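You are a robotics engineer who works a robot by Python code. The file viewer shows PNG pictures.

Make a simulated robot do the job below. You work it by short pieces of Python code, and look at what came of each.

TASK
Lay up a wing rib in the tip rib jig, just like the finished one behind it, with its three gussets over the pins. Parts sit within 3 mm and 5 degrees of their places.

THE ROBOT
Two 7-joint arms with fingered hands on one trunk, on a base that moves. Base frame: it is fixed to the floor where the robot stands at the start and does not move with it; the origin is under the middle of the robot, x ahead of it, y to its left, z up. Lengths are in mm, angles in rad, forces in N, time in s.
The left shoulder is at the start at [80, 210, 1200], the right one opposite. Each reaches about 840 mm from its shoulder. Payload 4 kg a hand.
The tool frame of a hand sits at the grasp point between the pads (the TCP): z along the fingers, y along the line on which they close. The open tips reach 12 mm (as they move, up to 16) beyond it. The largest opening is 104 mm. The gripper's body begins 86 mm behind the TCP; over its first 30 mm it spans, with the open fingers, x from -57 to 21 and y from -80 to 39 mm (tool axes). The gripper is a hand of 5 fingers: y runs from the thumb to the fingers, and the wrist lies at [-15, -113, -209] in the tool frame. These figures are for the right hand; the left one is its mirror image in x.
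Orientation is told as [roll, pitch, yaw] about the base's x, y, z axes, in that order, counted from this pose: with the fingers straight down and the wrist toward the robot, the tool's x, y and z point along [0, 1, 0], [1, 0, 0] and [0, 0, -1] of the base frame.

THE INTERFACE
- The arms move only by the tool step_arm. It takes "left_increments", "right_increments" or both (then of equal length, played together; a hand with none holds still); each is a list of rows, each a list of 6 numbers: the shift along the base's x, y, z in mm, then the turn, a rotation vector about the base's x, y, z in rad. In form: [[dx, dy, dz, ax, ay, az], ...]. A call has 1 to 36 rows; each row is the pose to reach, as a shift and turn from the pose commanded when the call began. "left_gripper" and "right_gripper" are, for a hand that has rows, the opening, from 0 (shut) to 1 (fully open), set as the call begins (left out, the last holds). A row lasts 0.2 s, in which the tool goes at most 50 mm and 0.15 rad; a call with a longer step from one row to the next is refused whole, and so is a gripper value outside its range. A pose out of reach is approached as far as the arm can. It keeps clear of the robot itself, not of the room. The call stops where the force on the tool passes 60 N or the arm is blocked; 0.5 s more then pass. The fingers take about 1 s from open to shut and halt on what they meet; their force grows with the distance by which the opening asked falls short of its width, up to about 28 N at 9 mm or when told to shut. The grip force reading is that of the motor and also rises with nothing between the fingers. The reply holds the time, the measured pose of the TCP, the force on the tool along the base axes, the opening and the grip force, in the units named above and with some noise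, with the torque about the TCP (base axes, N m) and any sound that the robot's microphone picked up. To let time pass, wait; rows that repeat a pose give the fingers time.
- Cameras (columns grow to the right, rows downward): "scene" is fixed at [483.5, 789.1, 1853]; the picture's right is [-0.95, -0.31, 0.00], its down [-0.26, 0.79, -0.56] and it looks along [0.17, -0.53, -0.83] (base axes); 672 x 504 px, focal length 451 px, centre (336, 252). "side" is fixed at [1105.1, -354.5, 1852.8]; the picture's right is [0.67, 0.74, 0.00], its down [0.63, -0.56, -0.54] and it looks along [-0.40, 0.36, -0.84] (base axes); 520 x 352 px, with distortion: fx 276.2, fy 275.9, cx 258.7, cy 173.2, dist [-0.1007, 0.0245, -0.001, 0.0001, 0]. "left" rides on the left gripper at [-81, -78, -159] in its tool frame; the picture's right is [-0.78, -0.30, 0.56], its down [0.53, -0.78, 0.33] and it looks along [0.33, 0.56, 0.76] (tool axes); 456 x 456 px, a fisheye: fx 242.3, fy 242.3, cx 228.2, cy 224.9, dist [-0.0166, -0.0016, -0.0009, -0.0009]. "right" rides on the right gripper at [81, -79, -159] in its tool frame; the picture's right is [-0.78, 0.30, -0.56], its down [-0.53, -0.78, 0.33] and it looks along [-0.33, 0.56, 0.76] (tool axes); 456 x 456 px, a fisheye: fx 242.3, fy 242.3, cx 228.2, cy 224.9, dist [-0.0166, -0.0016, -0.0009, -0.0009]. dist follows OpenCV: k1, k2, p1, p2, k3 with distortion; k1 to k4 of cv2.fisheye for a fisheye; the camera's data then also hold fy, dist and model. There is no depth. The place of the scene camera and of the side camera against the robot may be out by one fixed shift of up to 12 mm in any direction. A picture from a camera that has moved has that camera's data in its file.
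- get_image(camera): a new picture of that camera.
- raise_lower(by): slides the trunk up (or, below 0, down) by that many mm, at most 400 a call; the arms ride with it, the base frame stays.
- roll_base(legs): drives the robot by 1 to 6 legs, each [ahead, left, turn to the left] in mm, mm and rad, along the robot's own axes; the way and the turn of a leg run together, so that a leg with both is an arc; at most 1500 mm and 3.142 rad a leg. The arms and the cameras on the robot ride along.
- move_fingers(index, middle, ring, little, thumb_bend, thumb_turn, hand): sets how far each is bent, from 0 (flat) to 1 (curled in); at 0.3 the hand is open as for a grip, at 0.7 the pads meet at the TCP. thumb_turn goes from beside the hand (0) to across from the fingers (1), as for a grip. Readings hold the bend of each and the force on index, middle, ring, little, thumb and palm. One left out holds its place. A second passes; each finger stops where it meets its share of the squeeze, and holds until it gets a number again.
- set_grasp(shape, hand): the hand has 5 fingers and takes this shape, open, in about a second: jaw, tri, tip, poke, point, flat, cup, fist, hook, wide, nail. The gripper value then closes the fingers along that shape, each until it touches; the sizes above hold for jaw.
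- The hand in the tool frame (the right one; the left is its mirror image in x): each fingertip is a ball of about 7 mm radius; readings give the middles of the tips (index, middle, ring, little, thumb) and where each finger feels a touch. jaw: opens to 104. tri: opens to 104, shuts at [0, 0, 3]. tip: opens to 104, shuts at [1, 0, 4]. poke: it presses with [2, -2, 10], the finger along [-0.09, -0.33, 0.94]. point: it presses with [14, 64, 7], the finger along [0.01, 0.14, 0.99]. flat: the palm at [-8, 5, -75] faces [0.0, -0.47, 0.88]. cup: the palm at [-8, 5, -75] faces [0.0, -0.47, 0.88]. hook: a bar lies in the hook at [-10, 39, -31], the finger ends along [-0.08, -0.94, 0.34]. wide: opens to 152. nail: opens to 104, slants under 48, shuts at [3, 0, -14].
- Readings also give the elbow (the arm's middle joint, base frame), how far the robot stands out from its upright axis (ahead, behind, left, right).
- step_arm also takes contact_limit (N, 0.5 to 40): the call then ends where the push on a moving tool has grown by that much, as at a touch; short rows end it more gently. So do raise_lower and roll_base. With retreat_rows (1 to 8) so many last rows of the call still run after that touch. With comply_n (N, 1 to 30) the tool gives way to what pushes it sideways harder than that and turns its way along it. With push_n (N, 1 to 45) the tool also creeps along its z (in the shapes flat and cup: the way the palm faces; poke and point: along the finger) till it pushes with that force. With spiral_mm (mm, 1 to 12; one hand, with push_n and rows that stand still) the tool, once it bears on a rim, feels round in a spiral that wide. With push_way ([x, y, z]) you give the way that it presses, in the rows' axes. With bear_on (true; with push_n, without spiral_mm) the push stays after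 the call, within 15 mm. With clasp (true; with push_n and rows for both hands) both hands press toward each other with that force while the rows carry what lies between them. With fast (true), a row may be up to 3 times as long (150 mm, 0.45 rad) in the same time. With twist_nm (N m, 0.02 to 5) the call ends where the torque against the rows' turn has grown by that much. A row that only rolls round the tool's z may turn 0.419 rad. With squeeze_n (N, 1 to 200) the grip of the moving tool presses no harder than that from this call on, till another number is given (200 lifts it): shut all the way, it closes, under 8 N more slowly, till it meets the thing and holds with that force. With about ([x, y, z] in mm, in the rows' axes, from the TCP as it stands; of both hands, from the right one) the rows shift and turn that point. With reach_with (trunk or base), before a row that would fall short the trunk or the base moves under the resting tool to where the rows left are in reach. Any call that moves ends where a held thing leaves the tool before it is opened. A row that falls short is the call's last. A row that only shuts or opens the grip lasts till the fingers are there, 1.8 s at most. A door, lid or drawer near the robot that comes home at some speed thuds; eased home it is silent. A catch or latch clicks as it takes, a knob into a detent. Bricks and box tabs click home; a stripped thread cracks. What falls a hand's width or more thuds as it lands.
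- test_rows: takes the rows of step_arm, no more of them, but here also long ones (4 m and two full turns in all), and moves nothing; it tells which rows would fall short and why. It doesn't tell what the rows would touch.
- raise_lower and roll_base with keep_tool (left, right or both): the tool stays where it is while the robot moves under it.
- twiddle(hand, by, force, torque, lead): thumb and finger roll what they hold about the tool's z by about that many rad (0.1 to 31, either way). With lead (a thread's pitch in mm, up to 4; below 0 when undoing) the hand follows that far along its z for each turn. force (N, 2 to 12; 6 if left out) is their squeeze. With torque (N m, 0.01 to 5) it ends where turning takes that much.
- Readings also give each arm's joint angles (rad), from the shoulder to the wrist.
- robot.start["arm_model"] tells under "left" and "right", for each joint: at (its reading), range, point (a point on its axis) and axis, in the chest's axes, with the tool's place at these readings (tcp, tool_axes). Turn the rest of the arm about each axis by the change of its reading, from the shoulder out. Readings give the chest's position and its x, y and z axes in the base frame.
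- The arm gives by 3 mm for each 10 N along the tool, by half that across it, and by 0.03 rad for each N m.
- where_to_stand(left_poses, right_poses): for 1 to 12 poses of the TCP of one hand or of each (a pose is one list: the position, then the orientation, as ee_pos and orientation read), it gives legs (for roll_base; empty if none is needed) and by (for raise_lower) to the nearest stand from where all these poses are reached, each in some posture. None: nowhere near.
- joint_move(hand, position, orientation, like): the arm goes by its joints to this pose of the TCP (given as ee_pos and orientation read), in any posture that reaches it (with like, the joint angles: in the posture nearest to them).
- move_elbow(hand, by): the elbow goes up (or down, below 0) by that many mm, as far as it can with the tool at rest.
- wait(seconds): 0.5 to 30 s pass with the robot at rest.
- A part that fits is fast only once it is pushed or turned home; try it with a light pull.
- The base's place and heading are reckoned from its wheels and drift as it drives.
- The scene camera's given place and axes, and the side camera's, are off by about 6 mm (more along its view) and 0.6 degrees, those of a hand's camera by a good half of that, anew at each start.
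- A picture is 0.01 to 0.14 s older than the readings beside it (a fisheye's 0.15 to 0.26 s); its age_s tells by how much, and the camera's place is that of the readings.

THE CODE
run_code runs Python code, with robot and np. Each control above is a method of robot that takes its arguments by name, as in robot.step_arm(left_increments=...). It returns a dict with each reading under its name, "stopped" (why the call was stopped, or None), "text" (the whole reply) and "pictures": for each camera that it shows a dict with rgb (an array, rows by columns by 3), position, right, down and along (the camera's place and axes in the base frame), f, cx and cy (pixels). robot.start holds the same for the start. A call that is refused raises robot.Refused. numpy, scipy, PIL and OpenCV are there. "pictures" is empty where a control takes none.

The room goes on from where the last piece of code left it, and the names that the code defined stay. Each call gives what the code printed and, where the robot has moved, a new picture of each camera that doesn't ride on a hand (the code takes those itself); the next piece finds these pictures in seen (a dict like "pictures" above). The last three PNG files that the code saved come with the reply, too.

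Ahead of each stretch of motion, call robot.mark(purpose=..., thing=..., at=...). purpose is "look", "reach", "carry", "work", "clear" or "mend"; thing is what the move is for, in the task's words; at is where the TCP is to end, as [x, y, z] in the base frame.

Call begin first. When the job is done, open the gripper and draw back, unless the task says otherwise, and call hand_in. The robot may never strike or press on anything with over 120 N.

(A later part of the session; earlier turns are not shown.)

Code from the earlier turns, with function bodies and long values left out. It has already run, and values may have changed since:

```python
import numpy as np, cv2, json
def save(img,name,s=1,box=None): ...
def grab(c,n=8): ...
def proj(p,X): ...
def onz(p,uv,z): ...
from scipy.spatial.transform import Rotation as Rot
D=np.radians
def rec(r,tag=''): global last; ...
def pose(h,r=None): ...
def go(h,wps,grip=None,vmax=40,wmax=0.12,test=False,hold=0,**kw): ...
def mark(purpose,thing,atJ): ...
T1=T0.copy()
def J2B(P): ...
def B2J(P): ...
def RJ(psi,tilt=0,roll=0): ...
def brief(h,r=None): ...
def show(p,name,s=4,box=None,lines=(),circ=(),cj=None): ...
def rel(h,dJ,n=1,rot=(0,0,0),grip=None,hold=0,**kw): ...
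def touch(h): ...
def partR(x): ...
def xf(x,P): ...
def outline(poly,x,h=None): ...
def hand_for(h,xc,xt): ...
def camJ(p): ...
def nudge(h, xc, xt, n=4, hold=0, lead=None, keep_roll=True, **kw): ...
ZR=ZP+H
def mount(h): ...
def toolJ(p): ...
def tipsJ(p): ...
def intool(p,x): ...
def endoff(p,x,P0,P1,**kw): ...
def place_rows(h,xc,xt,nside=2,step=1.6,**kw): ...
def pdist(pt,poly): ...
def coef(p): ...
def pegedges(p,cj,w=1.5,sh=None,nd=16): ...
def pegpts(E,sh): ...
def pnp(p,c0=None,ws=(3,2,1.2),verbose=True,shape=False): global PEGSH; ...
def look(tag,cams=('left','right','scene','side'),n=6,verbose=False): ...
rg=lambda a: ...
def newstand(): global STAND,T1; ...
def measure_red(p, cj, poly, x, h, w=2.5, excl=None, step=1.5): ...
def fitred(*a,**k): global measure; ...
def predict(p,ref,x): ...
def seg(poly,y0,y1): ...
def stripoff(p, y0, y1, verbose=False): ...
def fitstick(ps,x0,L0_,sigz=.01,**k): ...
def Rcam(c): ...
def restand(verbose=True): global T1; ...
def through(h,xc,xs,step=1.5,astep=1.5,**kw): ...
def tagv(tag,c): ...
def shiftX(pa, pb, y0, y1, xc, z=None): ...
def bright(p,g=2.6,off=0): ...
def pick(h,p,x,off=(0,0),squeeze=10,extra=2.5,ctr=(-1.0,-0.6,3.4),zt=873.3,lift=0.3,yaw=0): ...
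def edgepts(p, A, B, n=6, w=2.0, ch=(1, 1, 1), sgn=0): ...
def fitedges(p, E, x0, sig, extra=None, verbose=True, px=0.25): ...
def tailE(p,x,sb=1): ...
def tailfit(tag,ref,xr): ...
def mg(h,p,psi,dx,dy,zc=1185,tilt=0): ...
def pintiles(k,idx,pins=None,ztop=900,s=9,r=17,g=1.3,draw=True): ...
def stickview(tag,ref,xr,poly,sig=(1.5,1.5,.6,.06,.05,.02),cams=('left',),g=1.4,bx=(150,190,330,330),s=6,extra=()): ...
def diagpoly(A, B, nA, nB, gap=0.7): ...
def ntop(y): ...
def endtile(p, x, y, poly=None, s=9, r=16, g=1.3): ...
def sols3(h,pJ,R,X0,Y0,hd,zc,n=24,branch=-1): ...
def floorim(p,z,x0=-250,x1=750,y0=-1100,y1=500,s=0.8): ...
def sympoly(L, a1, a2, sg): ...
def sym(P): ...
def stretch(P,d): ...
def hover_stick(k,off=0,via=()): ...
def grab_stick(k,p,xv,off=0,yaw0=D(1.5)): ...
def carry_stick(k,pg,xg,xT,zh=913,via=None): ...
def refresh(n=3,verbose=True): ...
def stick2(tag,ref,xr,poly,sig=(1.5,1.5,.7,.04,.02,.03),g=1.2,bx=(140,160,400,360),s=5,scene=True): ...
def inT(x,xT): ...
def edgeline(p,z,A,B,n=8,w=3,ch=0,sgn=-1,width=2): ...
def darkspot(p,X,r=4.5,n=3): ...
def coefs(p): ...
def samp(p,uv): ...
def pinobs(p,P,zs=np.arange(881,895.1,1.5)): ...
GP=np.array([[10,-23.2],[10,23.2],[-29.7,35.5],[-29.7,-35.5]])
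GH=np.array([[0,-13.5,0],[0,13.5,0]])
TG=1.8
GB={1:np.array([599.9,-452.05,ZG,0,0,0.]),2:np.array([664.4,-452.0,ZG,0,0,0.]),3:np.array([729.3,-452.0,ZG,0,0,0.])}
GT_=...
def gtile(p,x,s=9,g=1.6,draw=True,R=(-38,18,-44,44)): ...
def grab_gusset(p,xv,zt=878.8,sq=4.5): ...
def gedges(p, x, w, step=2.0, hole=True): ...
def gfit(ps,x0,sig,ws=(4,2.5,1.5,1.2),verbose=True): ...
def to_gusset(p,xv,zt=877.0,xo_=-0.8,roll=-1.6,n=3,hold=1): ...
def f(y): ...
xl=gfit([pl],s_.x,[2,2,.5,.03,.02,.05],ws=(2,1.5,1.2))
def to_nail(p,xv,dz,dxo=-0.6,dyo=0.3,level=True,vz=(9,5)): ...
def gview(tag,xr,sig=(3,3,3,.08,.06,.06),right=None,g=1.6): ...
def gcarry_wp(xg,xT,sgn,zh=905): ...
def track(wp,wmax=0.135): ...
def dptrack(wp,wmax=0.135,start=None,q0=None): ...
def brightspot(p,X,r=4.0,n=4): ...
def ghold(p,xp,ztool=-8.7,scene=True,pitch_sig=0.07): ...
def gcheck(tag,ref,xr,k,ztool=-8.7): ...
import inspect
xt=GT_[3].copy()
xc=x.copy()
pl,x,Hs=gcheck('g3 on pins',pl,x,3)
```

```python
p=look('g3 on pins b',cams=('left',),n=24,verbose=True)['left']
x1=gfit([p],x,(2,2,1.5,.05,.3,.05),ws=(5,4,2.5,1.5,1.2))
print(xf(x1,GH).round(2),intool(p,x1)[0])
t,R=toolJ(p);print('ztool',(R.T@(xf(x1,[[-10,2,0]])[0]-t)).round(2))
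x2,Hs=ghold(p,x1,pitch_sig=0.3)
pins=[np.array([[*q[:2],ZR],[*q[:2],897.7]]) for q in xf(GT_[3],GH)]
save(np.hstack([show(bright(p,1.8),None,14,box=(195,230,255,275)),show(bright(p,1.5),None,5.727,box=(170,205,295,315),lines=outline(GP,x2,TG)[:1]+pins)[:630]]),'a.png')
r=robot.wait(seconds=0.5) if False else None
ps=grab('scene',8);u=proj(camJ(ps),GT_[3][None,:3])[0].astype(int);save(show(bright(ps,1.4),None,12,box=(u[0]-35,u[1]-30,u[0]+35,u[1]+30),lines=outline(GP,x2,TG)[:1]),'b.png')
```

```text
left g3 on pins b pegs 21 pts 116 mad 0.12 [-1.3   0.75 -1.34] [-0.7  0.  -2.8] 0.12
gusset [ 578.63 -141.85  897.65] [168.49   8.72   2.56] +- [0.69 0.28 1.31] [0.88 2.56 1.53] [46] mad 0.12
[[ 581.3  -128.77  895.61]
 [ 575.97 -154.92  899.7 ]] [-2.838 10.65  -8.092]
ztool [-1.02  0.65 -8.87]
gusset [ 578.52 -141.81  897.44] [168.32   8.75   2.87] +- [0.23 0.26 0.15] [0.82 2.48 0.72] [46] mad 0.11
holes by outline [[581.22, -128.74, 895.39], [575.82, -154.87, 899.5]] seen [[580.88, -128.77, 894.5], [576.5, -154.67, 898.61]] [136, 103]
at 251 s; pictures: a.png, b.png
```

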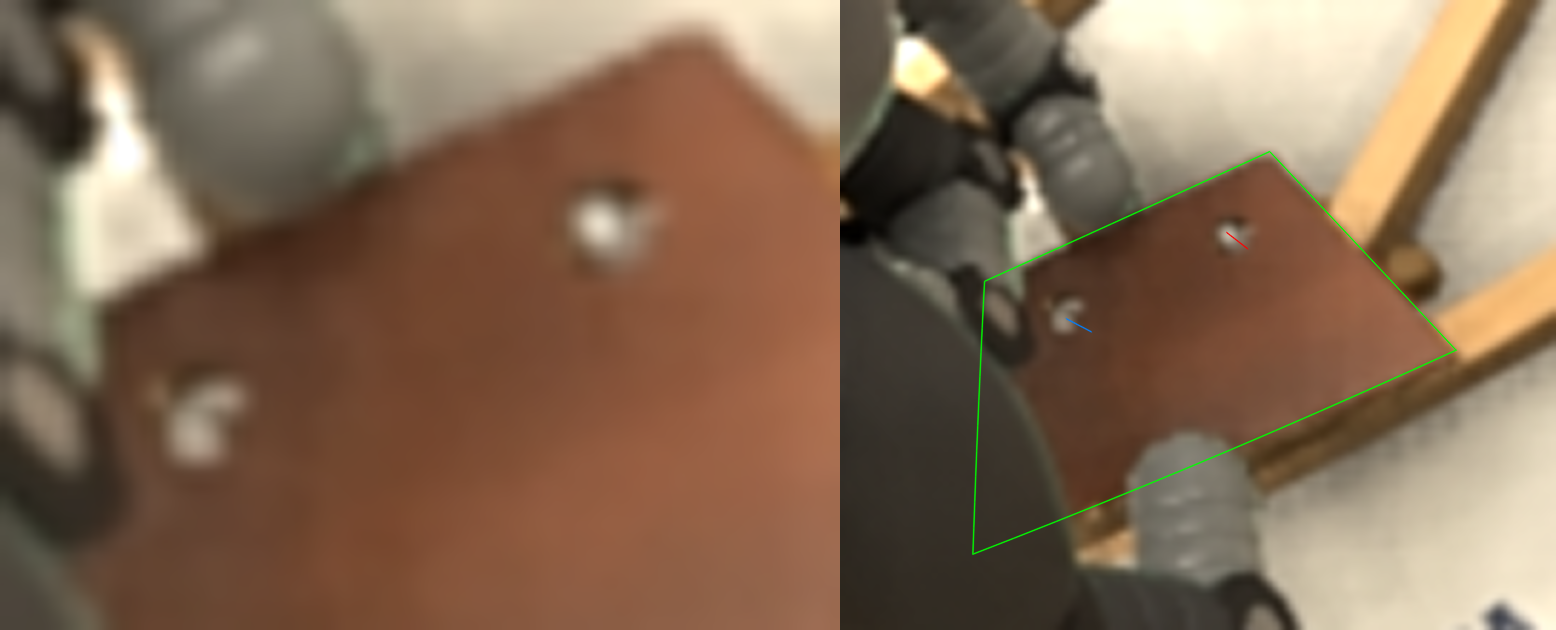

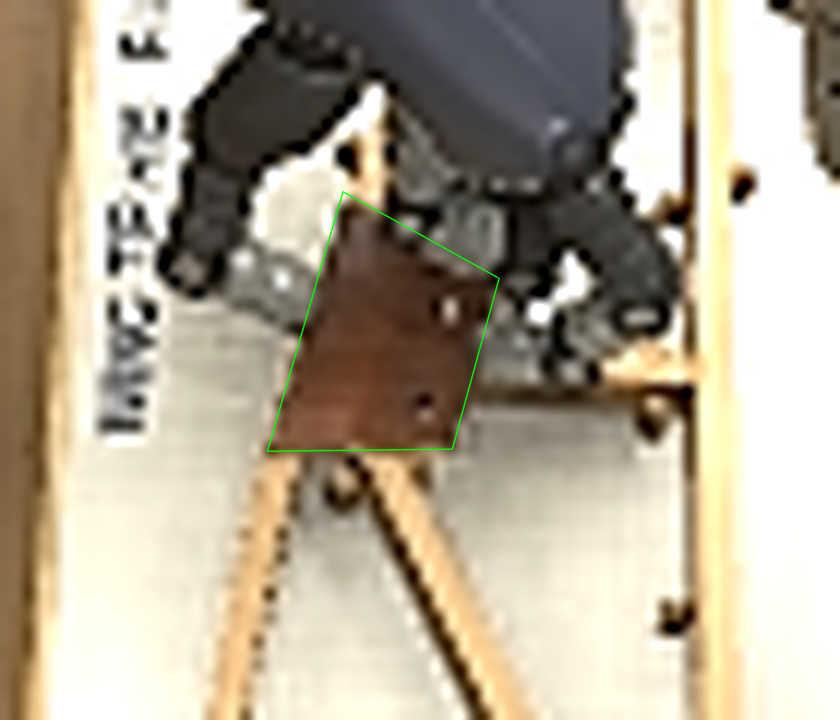

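```python
r=rec(robot.wait(seconds=0.5));brief('left');print(touch('left'))
p=look('g3 on pins c',cams=('left',),n=30,verbose=True)['left']
x2,Hs=ghold(p,x2,pitch_sig=0.3)
th=np.linspace(0,2*np.pi,25)
def holelines(x,k,rh=2.7,rp=1.6):
    L=[]
    for h,q in zip(GH,xf(GT_[k],GH)):
        L.append(xf(x,h+np.c_[rh*np.cos(th),rh*np.sin(th),0*th]))
        L.append(xf(x,h+np.c_[rh*np.cos(th),rh*np.sin(th),0*th-TG]))
        L.append(np.c_[q[0]+rp*np.cos(th),q[1]+rp*np.sin(th),0*th+897.7-rp])
    return L
L=holelines(x2,3);tiles=[]
for q in xf(x2,GH):
    u=proj(camJ(p),q[None])[0].round().astype(int);b=(u[0]-9,u[1]-9,u[0]+9,u[1]+9)
    tiles.append(np.vstack([show(bright(p,2.0),None,26,box=b),show(bright(p,2.0),None,26,box=b,lines=L)]))
save(np.hstack(tiles),'a.png')
c=camJ(p);print(c['position'])
for d in ([1,0,0],[0,1,0],[0,0,1]): print(d,(proj(c,xf(x2,GH)+d)-proj(c,xf(x2,GH))).round(2).tolist())
```

```text
left t 251.9 J [ 588.1 -142.   888.3] ori [  -8.31    1.32 -191.64] F [0.5, 0.8, -0.6] open 35.2 grip 5.0 stop None
   q [0.478, 1.532, -1.906, 1.272, 1.869, -1.829, -2.513] elbowJ [ 497.    8. 1194.] chest [245.4, -320.2, 1199.3]
   tips [[-1.8, 23.8, -14.5], [8.5, -3.1, -56.6], [25.1, -6.2, -63.5], [37.3, -5.8, -68.6], [-2.1, -26.9, -14.5]] ff [4.1, 0.0, 0.0, 0.0, 4.8, 0.1]
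['left_mean force: [0.66, -0.4, 0.18]', 'left_ft_torque: [0.01, 0.02, -0.01]', 'left_touch: [[1.9, 20.4, -8.4], -, -, -, [2.4, -19.4, -7.8]]'] []
None
left g3 on pins c pegs 21 pts 116 mad 0.13 [-0.64  1.55  0.02] [-0.5  0.2 -2.5] 0.14
gusset [ 578.6  -141.93  895.84] [168.5    6.13   3.04] +- [0.21 0.28 0.15] [0.78 2.28 0.69] [50] mad 0.1
holes by outline [[581.27, -128.78, 894.4], [575.92, -155.08, 897.29]] seen [[579.77, -128.73, 893.51], [575.39, -155.36, 896.39]] [132, 87]
[ 676.147 -102.689 1062.483]
[1, 0, 0] [[0.62, 0.9], [0.53, 0.91]]
[0, 1, 0] [[0.96, -0.77], [0.91, -0.73]]
[0, 0, 1] [[-0.5, -0.39], [-0.61, -0.32]]
at 252 s; pictures: scene, side, a.png
```

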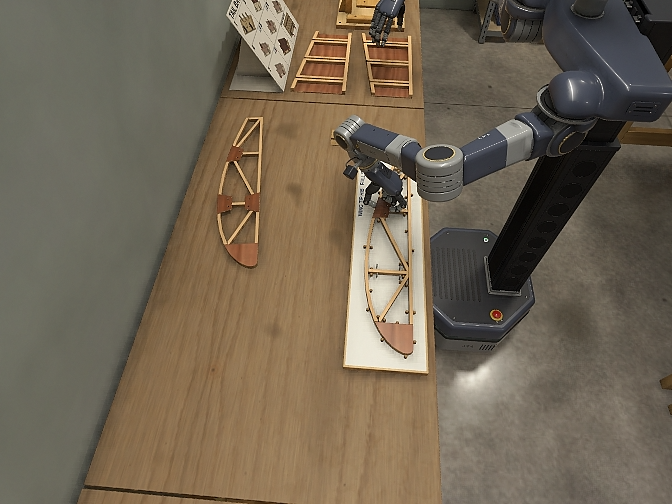

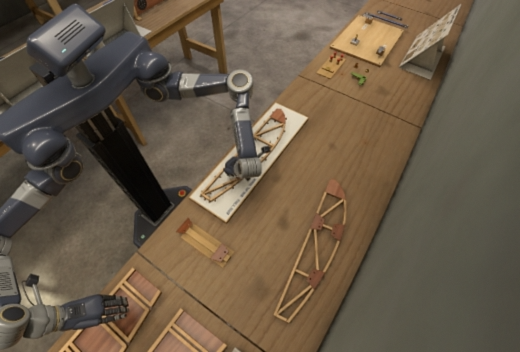

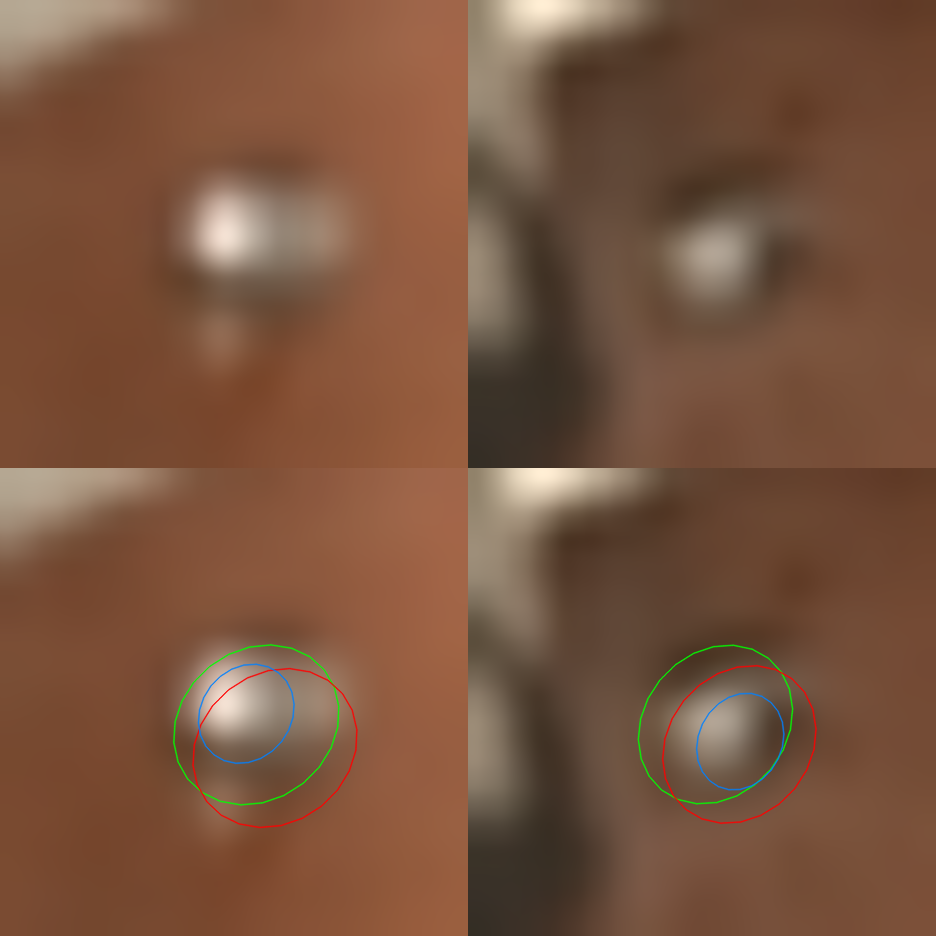

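```python
xc=x2.copy();xc[4]*=0.5;xc[5]*=0.4;xt=GT_[3].copy();xt[2]=891.2
r=nudge('left',xc,xt,n=4,hold=2,keep_roll=False,contact_limit=2.5);brief('left');print(touch('left'))
import time;time.sleep(0.3)
pl,x,Hs=gcheck('g3 seated',p,x2,3);print('tips',tipsJ(pl)[[0,4]].round(1))
```

```text
left t 253.3 J [ 587.1 -143.   884.4] ori [ -10.37    0.8  -191.64] F [0.1, -0.1, 1.5] open 35.3 grip 5.3 stop stopped in row 4 (left hand): the force on the tool changed by as much as was asked; the commanded pose now lies on the row's line, as far along as the tool got
   q [0.454, 1.524, -1.916, 1.257, 1.855, -1.84, -2.494] elbowJ [ 499.    1. 1192.] chest [245.0, -320.2, 1199.3]
   tips [[-1.8, 23.8, -14.5], [8.5, -3.1, -56.6], [25.1, -6.2, -63.5], [37.3, -5.8, -68.6], [-2.1, -26.9, -14.5]] ff [4.8, 0.0, 0.0, 0.0, 4.2, 0.0]
['left_ft_torque: [0.01, 0.04, -0.01]', 'left_touch: [[1.4, 19.9, -9.4], -, -, -, [1.9, -19.7, -8.6]]'] []
None
left g3 seated pegs 21 pts 117 mad 0.15 [-1.27  1.11  0.01] [ 0.9 -0.5 -2.1] 0.1
pred [ 578.48 -141.67  892.89] [168.58   4.17   2.45]
gusset [ 578.75 -141.62  892.89] [168.41   5.     2.13] +- [0.25 0.28 0.15] [0.77 2.34 0.79] [47] mad 0.23
holes by outline [[581.45, -128.45, 891.72], [576.05, -154.8, 894.07]] seen [[577.5, -129.24, 890.82], [573.45, -156.29, 893.17]] [128, 147]
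pins [[581.71, -128.58], [576.29, -155.02]] off [[-4.21, -0.66], [-2.83, -1.27]] [-0.25  0.18]
tips [[ 565.2 -141.1  899. ]
 [ 614.9 -150.9  899.7]]
at 253 s; pictures: scene, side, a.png
```

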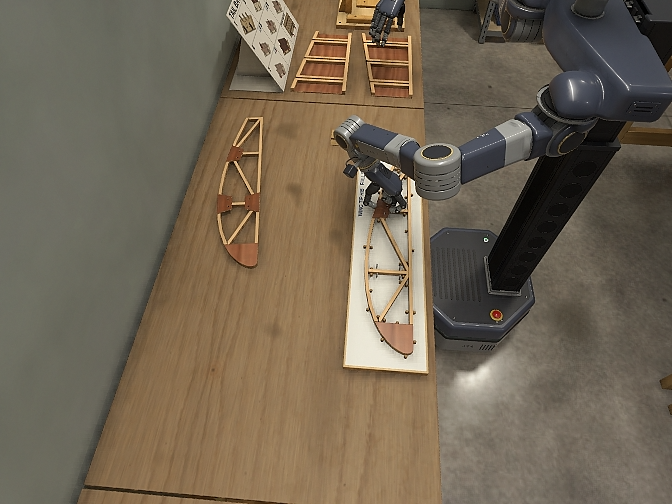

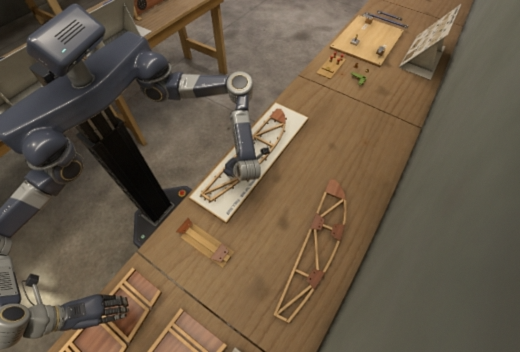

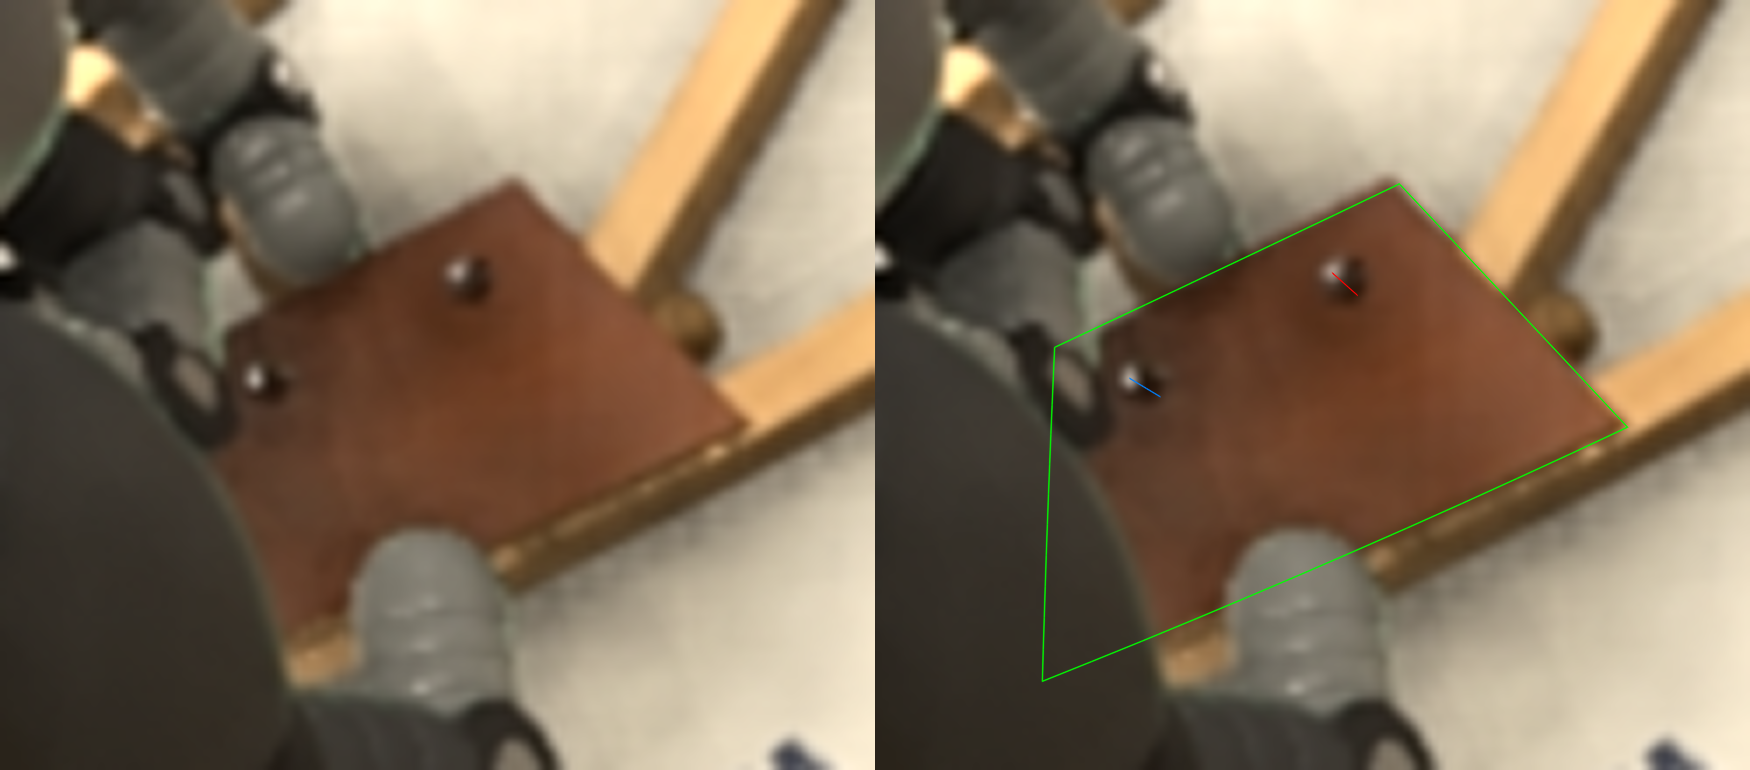

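```python
x1=gfit([pl],x,(2,2,1.5,.05,.3,.05),ws=(4,2.5,1.5,1.2))
p0,R0_=pose('left');pj=B2J(p0)
mark('clear','gusset',pj+[-3,-8,40])
rel('left',(0,0,0),n=2,grip=0.46,squeeze_n=200);brief('left')
go('left',[(pj+[0,0,14],R0_,8),(pj+[-3,-8,40],RJ(-190,0,0),16)]);brief('left')
time.sleep(0.3)
pl=look('g3 released',cams=('left',),n=16,verbose=True)['left']
x=gfit([pl],GT_[3],(2,2,1.5,.05,.1,.05))
pins=[np.array([[*q[:2],ZR],[*q[:2],897.7]]) for q in xf(GT_[3],GH)]
u=proj(camJ(pl),GT_[3][None,:3])[0].astype(int);b=(u[0]-60,u[1]-45,u[0]+60,u[1]+65)
save(np.hstack([show(bright(pl,1.5),None,7,box=b),show(bright(pl,1.5),None,7,box=b,lines=outline(GP,x,TG)[:1]+pins)]),'a.png')
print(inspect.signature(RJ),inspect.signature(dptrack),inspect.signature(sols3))
```

```text
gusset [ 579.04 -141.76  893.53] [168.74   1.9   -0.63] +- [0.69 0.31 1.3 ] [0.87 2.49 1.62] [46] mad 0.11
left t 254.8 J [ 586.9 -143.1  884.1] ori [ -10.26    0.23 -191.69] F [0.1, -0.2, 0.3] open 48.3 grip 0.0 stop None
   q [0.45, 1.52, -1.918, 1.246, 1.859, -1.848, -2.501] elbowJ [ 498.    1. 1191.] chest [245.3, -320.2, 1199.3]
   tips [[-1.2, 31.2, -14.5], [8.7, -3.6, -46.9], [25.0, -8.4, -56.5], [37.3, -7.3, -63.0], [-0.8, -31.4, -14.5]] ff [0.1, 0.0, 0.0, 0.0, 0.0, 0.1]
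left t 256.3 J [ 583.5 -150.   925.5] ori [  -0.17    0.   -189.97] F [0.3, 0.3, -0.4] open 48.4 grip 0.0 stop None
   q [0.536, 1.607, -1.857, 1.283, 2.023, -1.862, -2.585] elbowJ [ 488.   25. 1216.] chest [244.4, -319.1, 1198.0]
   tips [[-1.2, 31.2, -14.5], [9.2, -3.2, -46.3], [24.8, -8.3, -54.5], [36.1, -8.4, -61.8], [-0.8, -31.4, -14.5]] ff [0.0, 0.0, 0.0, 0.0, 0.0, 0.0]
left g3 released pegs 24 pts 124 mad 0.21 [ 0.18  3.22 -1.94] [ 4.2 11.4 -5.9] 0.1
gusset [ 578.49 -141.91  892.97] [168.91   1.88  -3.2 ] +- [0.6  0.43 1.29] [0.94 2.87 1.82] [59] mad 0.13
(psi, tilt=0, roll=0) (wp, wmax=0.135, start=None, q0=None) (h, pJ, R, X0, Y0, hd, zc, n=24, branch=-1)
at 256 s; pictures: scene, side, a.png
```

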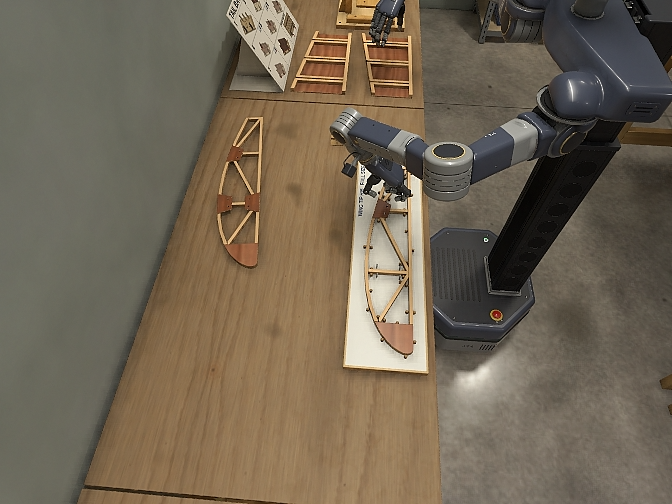

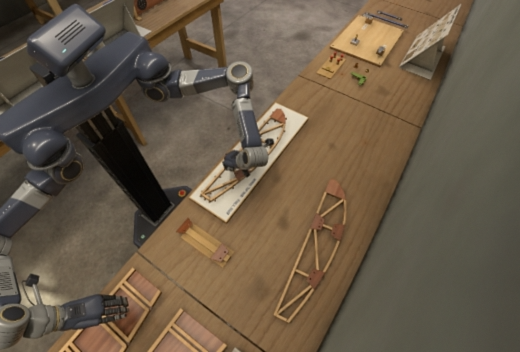

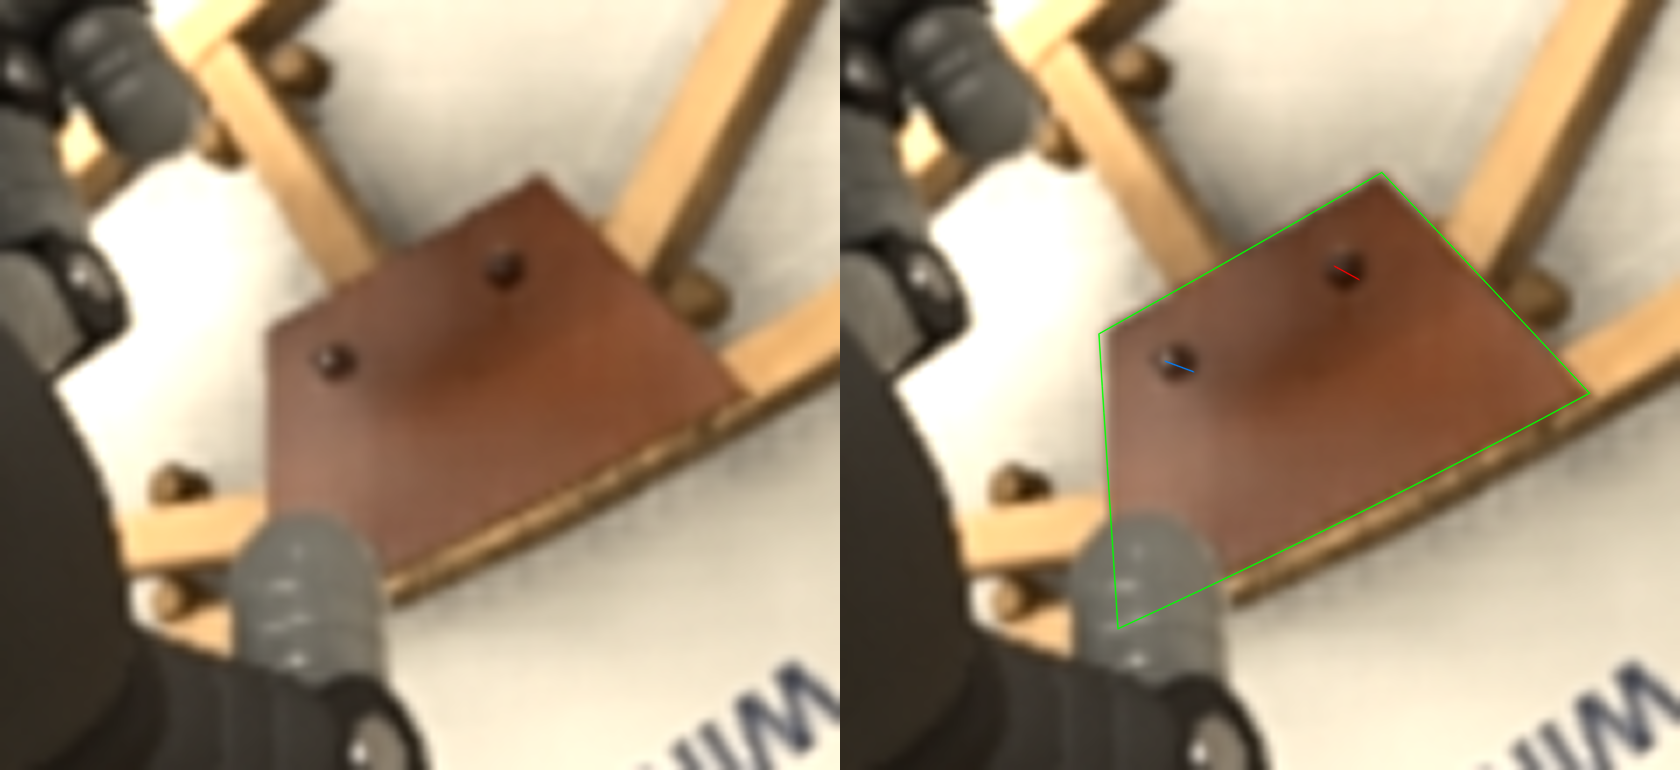

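```python
pl=look('g3 released b',cams=('left',),n=16,verbose=True)['left']
xG3=gfit([pl],GT_[3],(2,2,1.5,.05,.1,.05))
print(xl[:3].round(1),np.degrees(xl[3:]).round(1),GB[3][:3].round(1))
pr=grab('right',16);u2=proj(camJ(pr),xl[None,:3])[0].astype(int);y0=max(0,u2[1]-40)
save(np.vstack([show(bright(pr,1.4),None,10,box=(u2[0]-55,y0,u2[0]+55,y0+60)),show(bright(pr,1.4),None,10,box=(u2[0]-55,y0,u2[0]+55,y0+60),lines=outline(GP,xl,TG)[:1])]),'b.png')
```

```text
left g3 released b pegs 24 pts 124 mad 0.2 [ 0.16  3.22 -1.95] [ 4.2 11.4 -5.8] 0.1
gusset [ 578.49 -141.91  892.98] [168.91   1.89  -3.23] +- [0.6  0.42 1.29] [0.92 2.85 1.82] [60] mad 0.15
[ 552.5 -446.2  872.2] [ -0.1  -0.  -18.8] [ 729.4 -452.   873.6]
at 256 s; pictures: b.png
```

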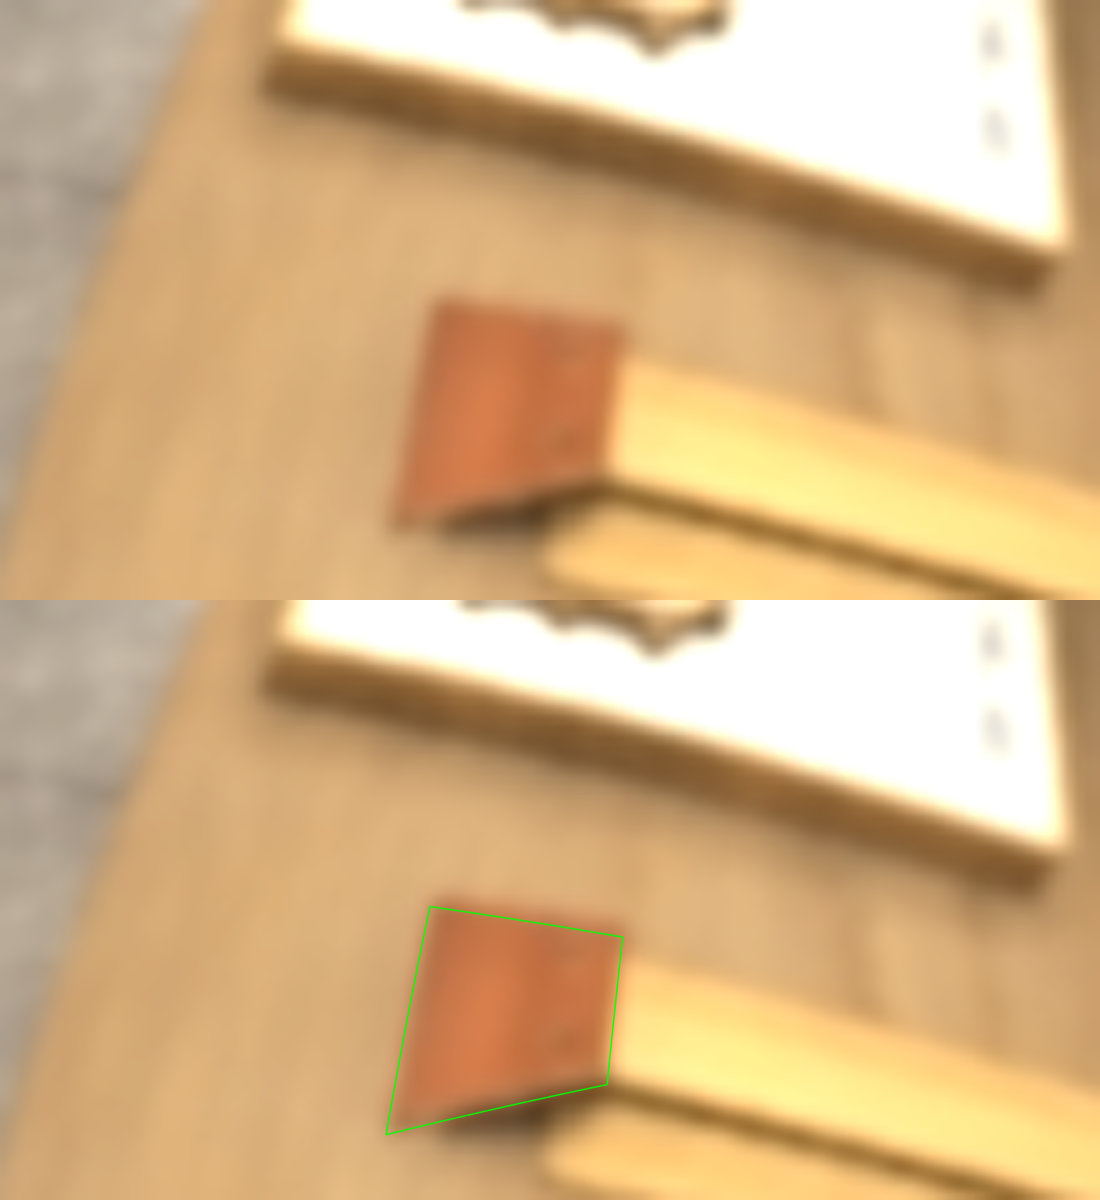

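```python
FLIP=np.array([[0,-1,0],[-1,0,0],[0,0,-1.]]);NORM=np.array([[0,1,0],[1,0,0],[0,0,-1.]])
RzT=Rot.from_euler('z',T1[3]).as_matrix()
def nail_pose(xv,dz,M,dxo=0.0,dyo=0.3,tp=np.array([-1.0,0.9,-13.2])):
    Rt=partR(xv)@M;tt=xf(xv,[[-9.85+dxo,dyo,-TG+7.3+dz]])[0]-Rt@tp;return tt,RzT@Rt
xv=xl.copy();xv[5]=D(-18)
wh=nail_pose(xv,36,FLIP);wg=nail_pose(xv,0,FLIP);print(wh[0].round(1),wg[0].round(1),wh[1].round(2))
wp=[(np.array([560,-300,945.]),RJ(-185,0,0)@Rot.from_rotvec(0.5*Rot.from_matrix(RJ(-180).T@wh[1]).as_rotvec()).as_matrix(),40),(wh[0]+[0,20,18],wh[1],35),(wh[0],wh[1],14)]
dptrack(wp+[(wg[0],wg[1],10)]);go('left',wp,test=True)
# later carry
p0=J2B(wg[0]);R0_=wg[1]
xt=GT_[2].copy();xt[2]=905
dR=partR(xt)@partR(xv).T;wT=(dR@(wg[0]-xv[:3])+xt[:3],RzT@dR@RzT.T@R0_);print(wT[0].round(1),wT[1].round(2))
for X in ([0,1,2],):
    s=sols3('left',wT[0],wT[1],160,-360,0,1198);print(s)
```

```text
[ 535.3 -446.9  896.3] [ 546.4 -446.9  862.1] [[ 0.25 -0.92  0.3 ]
 [-0.97 -0.24  0.08]
 [ 0.   -0.31 -0.95]]
best 0.31
   0.32 [ 0.44  1.79 -2.12  1.28  2.27 -1.69 -2.68] [ 494.  -10. 1272.]
   0.32 [ 0.13  1.85 -2.05  1.38  2.35 -1.42 -2.21] [ 520.  -95. 1288.]
   0.43 [-0.2   1.74 -2.08  1.24  2.25 -1.26 -1.94] [ 530. -190. 1257.]
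   0.47 [-0.22  1.64 -2.09  1.15  2.2  -1.24 -1.98] [ 533. -198. 1229.]
   0.47 [-0.22  1.64 -2.09  1.15  2.2  -1.24 -1.98] [ 533. -198. 1229.]
12 every row is in reach
left fingertips at the last pose, as now bent (base frame): [[596.0, -317.0, 898.0], [620.0, -321.0, 940.0], [626.0, -336.0, 950.0], [627.0, -347.0, 956.0], [654.0, -302.0, 918.0]]
[606.1  51.4 897.3] [[-0.29  0.96 -0.  ]
 [ 0.96  0.29 -0.  ]
 [ 0.    0.   -1.  ]]
(array([-0.173,  1.541,  1.898,  1.784, -0.804, -1.337, -1.782]), array([ 529.545, -222.095, 1196.154]), np.float64(0.623561063233504))
at 256 s; pictures: scene, side
```

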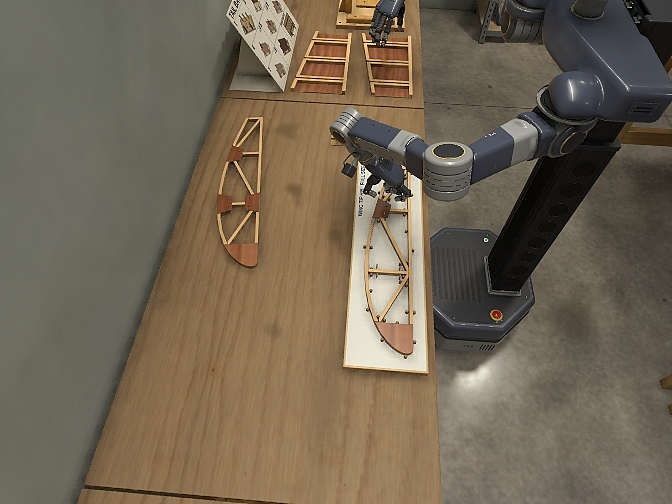

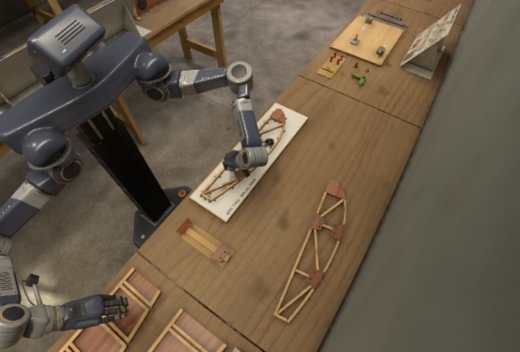

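```python
def carry_from(pj,R0_,wT,sgn):
    d=(wT[0]-pj)*[1,1,0];u=d/np.linalg.norm(d);rv=Rot.from_matrix(wT[1]@R0_.T).as_rotvec()
    if sgn and np.sign(rv[2])!=sgn: rv=rv*(1-2*np.pi/np.linalg.norm(rv))
    Ri=lambda s:(Rot.from_rotvec(s*rv)*Rot.from_matrix(R0_)).as_matrix()
    return [(np.r_[(pj+u*12)[:2],915],Ri(.04),18),(np.r_[(pj+d*.33)[:2],935],Ri(.35),38),(np.r_[(pj+d*.66)[:2],935],Ri(.68),38),(np.r_[(wT[0]-u*18)[:2],wT[0][2]+18],Ri(.97),38),(wT[0],wT[1],12)]
wc=carry_from(wg[0],wg[1],wT,1)
dptrack(wc,start=(J2B(wg[0]),wg[1]),q0=[-0.22,1.64,-2.09,1.15,2.2,-1.24,-1.98])
# far gusset at psi=0
xf_=GB[3].copy();w2=nail_pose(xf_,0,NORM);print(w2[0].round(1),sols3('left',w2[0],w2[1],160,-360,0,1198))
w3=nail_pose(GT_[1],0,NORM);print(w3[0].round(1),sols3('left',w3[0],w3[1],160,-360,0,1198))
w4=nail_pose(xf_,0,FLIP);print(w4[0].round(1),sols3('left',w4[0],w4[1],160,-360,0,1198))
w5=nail_pose(xv,0,NORM);print(w5[0].round(1),sols3('left',w5[0],w5[1],160,-360,0,1198))
```

```text
best 0.38
   0.64 [-0.16  1.52 -1.87  1.16  1.97 -1.37 -1.9 ] [ 537. -178. 1189.]
   0.59 [ 0.12  1.57 -1.73  1.42  1.94 -1.34 -1.57] [ 533.  -93. 1202.]
   0.73 [ 0.62  1.43 -1.58  1.74  1.71 -1.27 -1.09] [ 467.   41. 1156.]
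   0.63 [ 1.07  1.53 -1.7   1.91  1.69 -0.97 -0.73] [ 365.  123. 1189.]
   0.48 [ 1.38  1.61 -1.81  1.95  1.58 -0.73 -0.32] [ 274.  148. 1215.]
   0.39 [ 1.48  1.78 -2.02  1.86  1.4  -0.46  0.33] [ 246.  143. 1268.]
   0.4 [ 1.47  1.76 -2.1   1.79  1.24 -0.43  0.61] [ 250.  143. 1265.]
[ 718.7 -450.5  865.9] (array([-0.05 ,  1.267, -1.587,  1.16 ,  0.662, -1.251,  1.363]), array([ 524.158, -146.323, 1109.193]), np.float64(0.7558128444663572))
[529.2  52.9 884.2] (array([-0.006,  1.643,  2.064,  1.955, -0.848, -1.401, -2.161]), array([ 535.633, -171.217, 1229.825]), np.float64(0.502091486649936))
[ 720.4 -452.6  865.9] None
[ 544.7 -444.9  861.5] (array([-0.315,  1.491, -2.184,  1.747,  0.6  , -1.628,  2.368]), array([ 527.483, -229.248, 1186.389]), np.float64(0.3788403693293787))
at 256 s; pictures: none, as the robot has not moved
```

```python
mark('reach','gusset',wg[0])
go('left',wp,hold=2);brief('left');time.sleep(0.3)
pl,xv2=gview('lean hover',xl,sig=(3,3,3,.08,.06,.06),right=xl[None,:3])
```

```text
left t 259.8 J [ 534.7 -447.1  896. ] ori [   0.11   18.16 -180.35] F [0.0, -0.3, 0.1] open 48.4 grip 0.1 stop None
   q [-0.136, 1.543, -1.801, 1.243, 1.946, -1.415, -1.834] elbowJ [ 538. -168. 1201.] chest [246.5, -320.0, 1202.0]
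   tips [[-1.2, 31.2, -14.5], [9.2, -3.2, -46.3], [24.8, -8.3, -54.5], [36.1, -8.4, -61.8], [-0.8, -31.4, -14.5]] ff [0.0, 0.0, 0.0, 0.0, 0.1, 0.0]
left lean hover pegs 8 pts 60 mad 0.14 [-0.21  3.31  0.04] [-2.   0.9 -2.7] 0.18
tool [ 537.75 -449.48  895.16]
gusset [ 553.05 -446.09  873.12] [ -0.41  -0.11 -17.68] +- [0.24 0.69 2.01] [0.45 1.16 1.52] [78] mad 0.11
tips in gusset [[-39.2, -2.5, 39.9], [23.4, -2.6, 40.4]] intool [-3.47 -7.69 25.69]
at 260 s; pictures: scene, side, a.png, b.png
```

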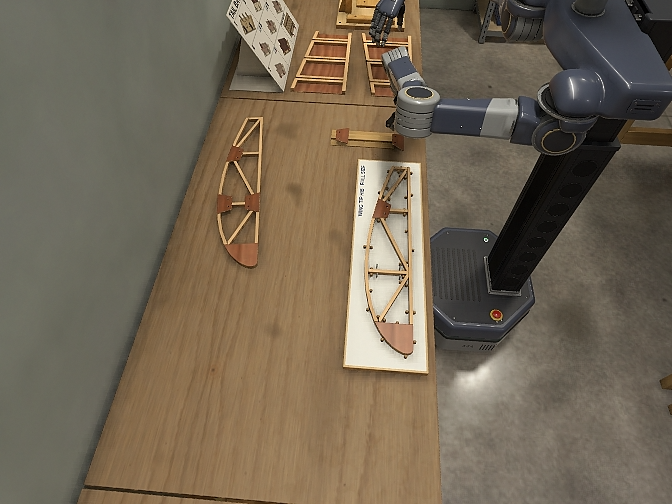

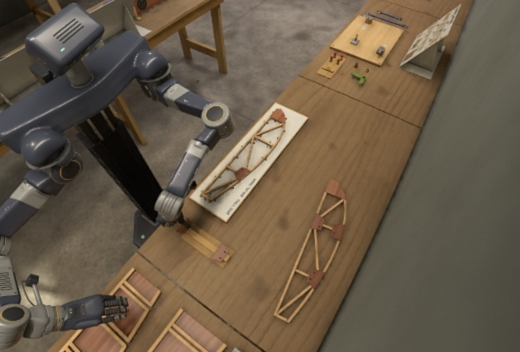

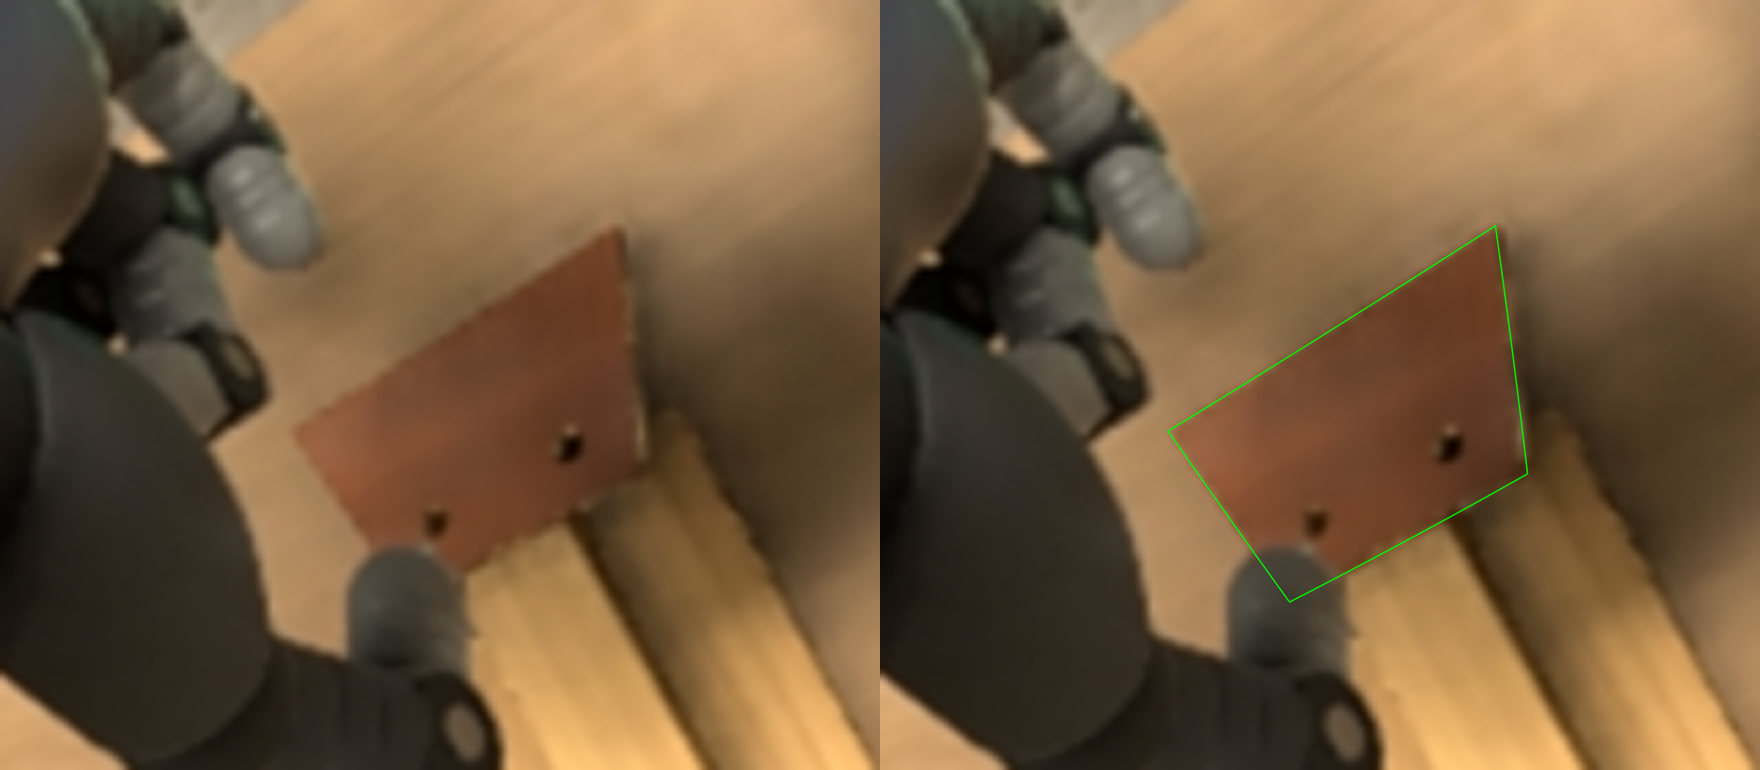

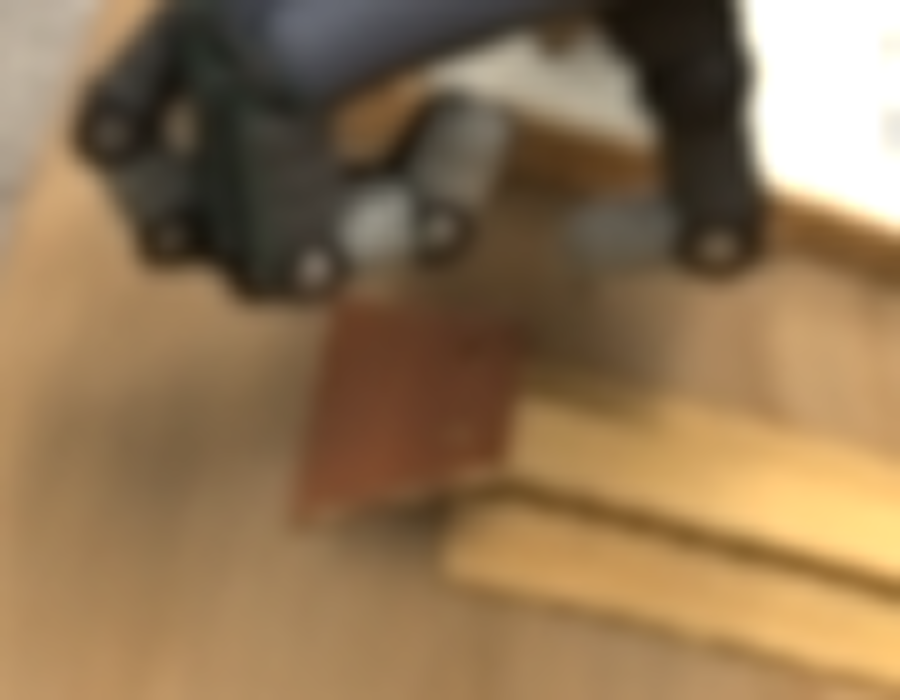

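```python
pr=grab('right',24);cr=camJ(pr);t,R=toolJ(pl)
tp=tipsJ(pl);print(proj(cr,tp).round(1))
u2=proj(cr,xl[None,:3])[0].astype(int);y0=max(0,u2[1]-40);print(u2,y0)
def ray(c,uv):
    q=onz(c,np.array([uv],float),800)[0];d=q-c['position'];return d/np.linalg.norm(d)
def on_toolx(c,uv,xx,t,R):
    d=R.T@ray(c,uv);o=R.T@(c['position']-t);return o+d*(xx-o[0])/d[0]
for nm,uv in [('idx DIP',(170,235)),('idx PIP',(110,130)),('thumb IP',(715,245)),('thumb tip',(600,235))]:
    u=np.array([u2[0]-45+uv[0]/10-.5,y0+uv[1]/10-.5]);print(nm,[on_toolx(cr,u,xx,t,R).round(1).tolist() for xx in (0,8,14)])
cl=camJ(pl)
for nm,uv in [('idx DIP cap',(255,120)),('idx DIP',(228,150)),('idx tip',(283,228)),('thumb IP cap',(465,720)),('thumb tip',(405,600))]:
    u=np.array([160+uv[0]/5.5-.5,190+uv[1]/5.5-.5]);print(nm,[on_toolx(cl,u,xx,t,R).round(1).tolist() for xx in (0,-8,-14)])
L=[np.array([q,q+[0,0,.5]]) for q in tp]
save(show(bright(pr,2.2),None,12,box=(u2[0]-50,max(0,y0-15),u2[0]+45,y0+60),lines=L),'b.png')
```

```text
[[122.4  72.7]
 [141.7  61. ]
 [144.2  61.8]
 [143.8  61.8]
 [157.2  72.4]]
[142  88] 48
Traceback (most recent call last):
  File "code2", line 43, in onz
    D=ray(p,uv);t=(z-p['position'][2])/D[:,2]
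  File "code177", line 5, in ray
    q=onz(c,np.array([uv],float),800)[0];d=q-c['position'];return d/np.linalg.norm(d)
      ~~~^^^^^^^^^^^^^^^^^^^^^^^^^^^^
  File "code2", line 43, in onz
    D=ray(p,uv);t=(z-p['position'][2])/D[:,2]
  File "code177", line 5, in ray
    q=onz(c,np.array([uv],float),800)[0];d=q-c['position'];return d/np.linalg.norm(d)
            ~~~~~~~~^^^^^^^^^^^^
ValueError: setting an array element with a sequence. The requested array would exceed the maximum number of dimension of 64.
at 260 s; pictures: none, as the robot has not moved
```

```python
import linecache
src=''.join(linecache.getlines('code2'));i0=src.index('def ray(');i1=src.index('def onz(');exec(src[i0:i1],globals())
def on_toolx(c,uv,xx,t,R):
    d=R.T@ray(c,uv)[0];o=R.T@(c['position']-t);return o+d*(xx-o[0])/d[0]
for nm,uv in [('idx DIP',(170,235)),('idx PIP',(110,130)),('thumb IP',(715,245)),('thumb tip',(600,235))]:
    u=np.array([u2[0]-45+uv[0]/10-.5,y0+uv[1]/10-.5]);print(nm,[on_toolx(cr,u,xx,t,R).round(1).tolist() for xx in (0,8,14)])
cl=camJ(pl)
for nm,uv in [('idx DIP cap',(255,120)),('idx DIP',(228,150)),('idx tip',(283,228)),('thumb IP cap',(465,720)),('thumb tip',(405,600))]:
    u=np.array([160+uv[0]/5.5-.5,190+uv[1]/5.5-.5]);print(nm,[on_toolx(cl,u,xx,t,R).round(1).tolist() for xx in (0,-8,-14)])
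L=[np.array([q,q+[0,0,.5]]) for q in tp]
save(show(bright(pr,2.2),None,12,box=(u2[0]-50,max(0,y0-15),u2[0]+45,y0+60),lines=L),'b.png')
```

```text
idx DIP [[0.0, 47.0, -20.4], [8.0, 45.4, -25.9], [14.0, 44.2, -30.1]]
idx PIP [[0.0, 56.8, -44.6], [8.0, 55.0, -49.6], [14.0, 53.6, -53.4]]
thumb IP [[0.0, -50.4, -16.5], [8.0, -49.9, -22.1], [14.0, -49.6, -26.3]]
thumb tip [[0.0, -29.9, -18.2], [8.0, -29.8, -23.7], [14.0, -29.8, -27.9]]
idx DIP cap [[0.0, 57.8, -7.4], [-8.0, 44.5, -22.2], [-14.0, 34.5, -33.3]]
idx DIP [[0.0, 45.8, -18.9], [-8.0, 33.7, -32.6], [-14.0, 24.6, -42.9]]
idx tip [[0.0, 33.9, -9.9], [-8.0, 22.9, -24.5], [-14.0, 14.7, -35.4]]
thumb IP cap [[0.0, -47.1, -6.6], [-8.0, -50.3, -21.5], [-14.0, -52.8, -32.7]]
thumb tip [[0.0, -29.5, -11.2], [-8.0, -34.4, -25.6], [-14.0, -38.1, -36.5]]
at 260 s; pictures: b.png
```

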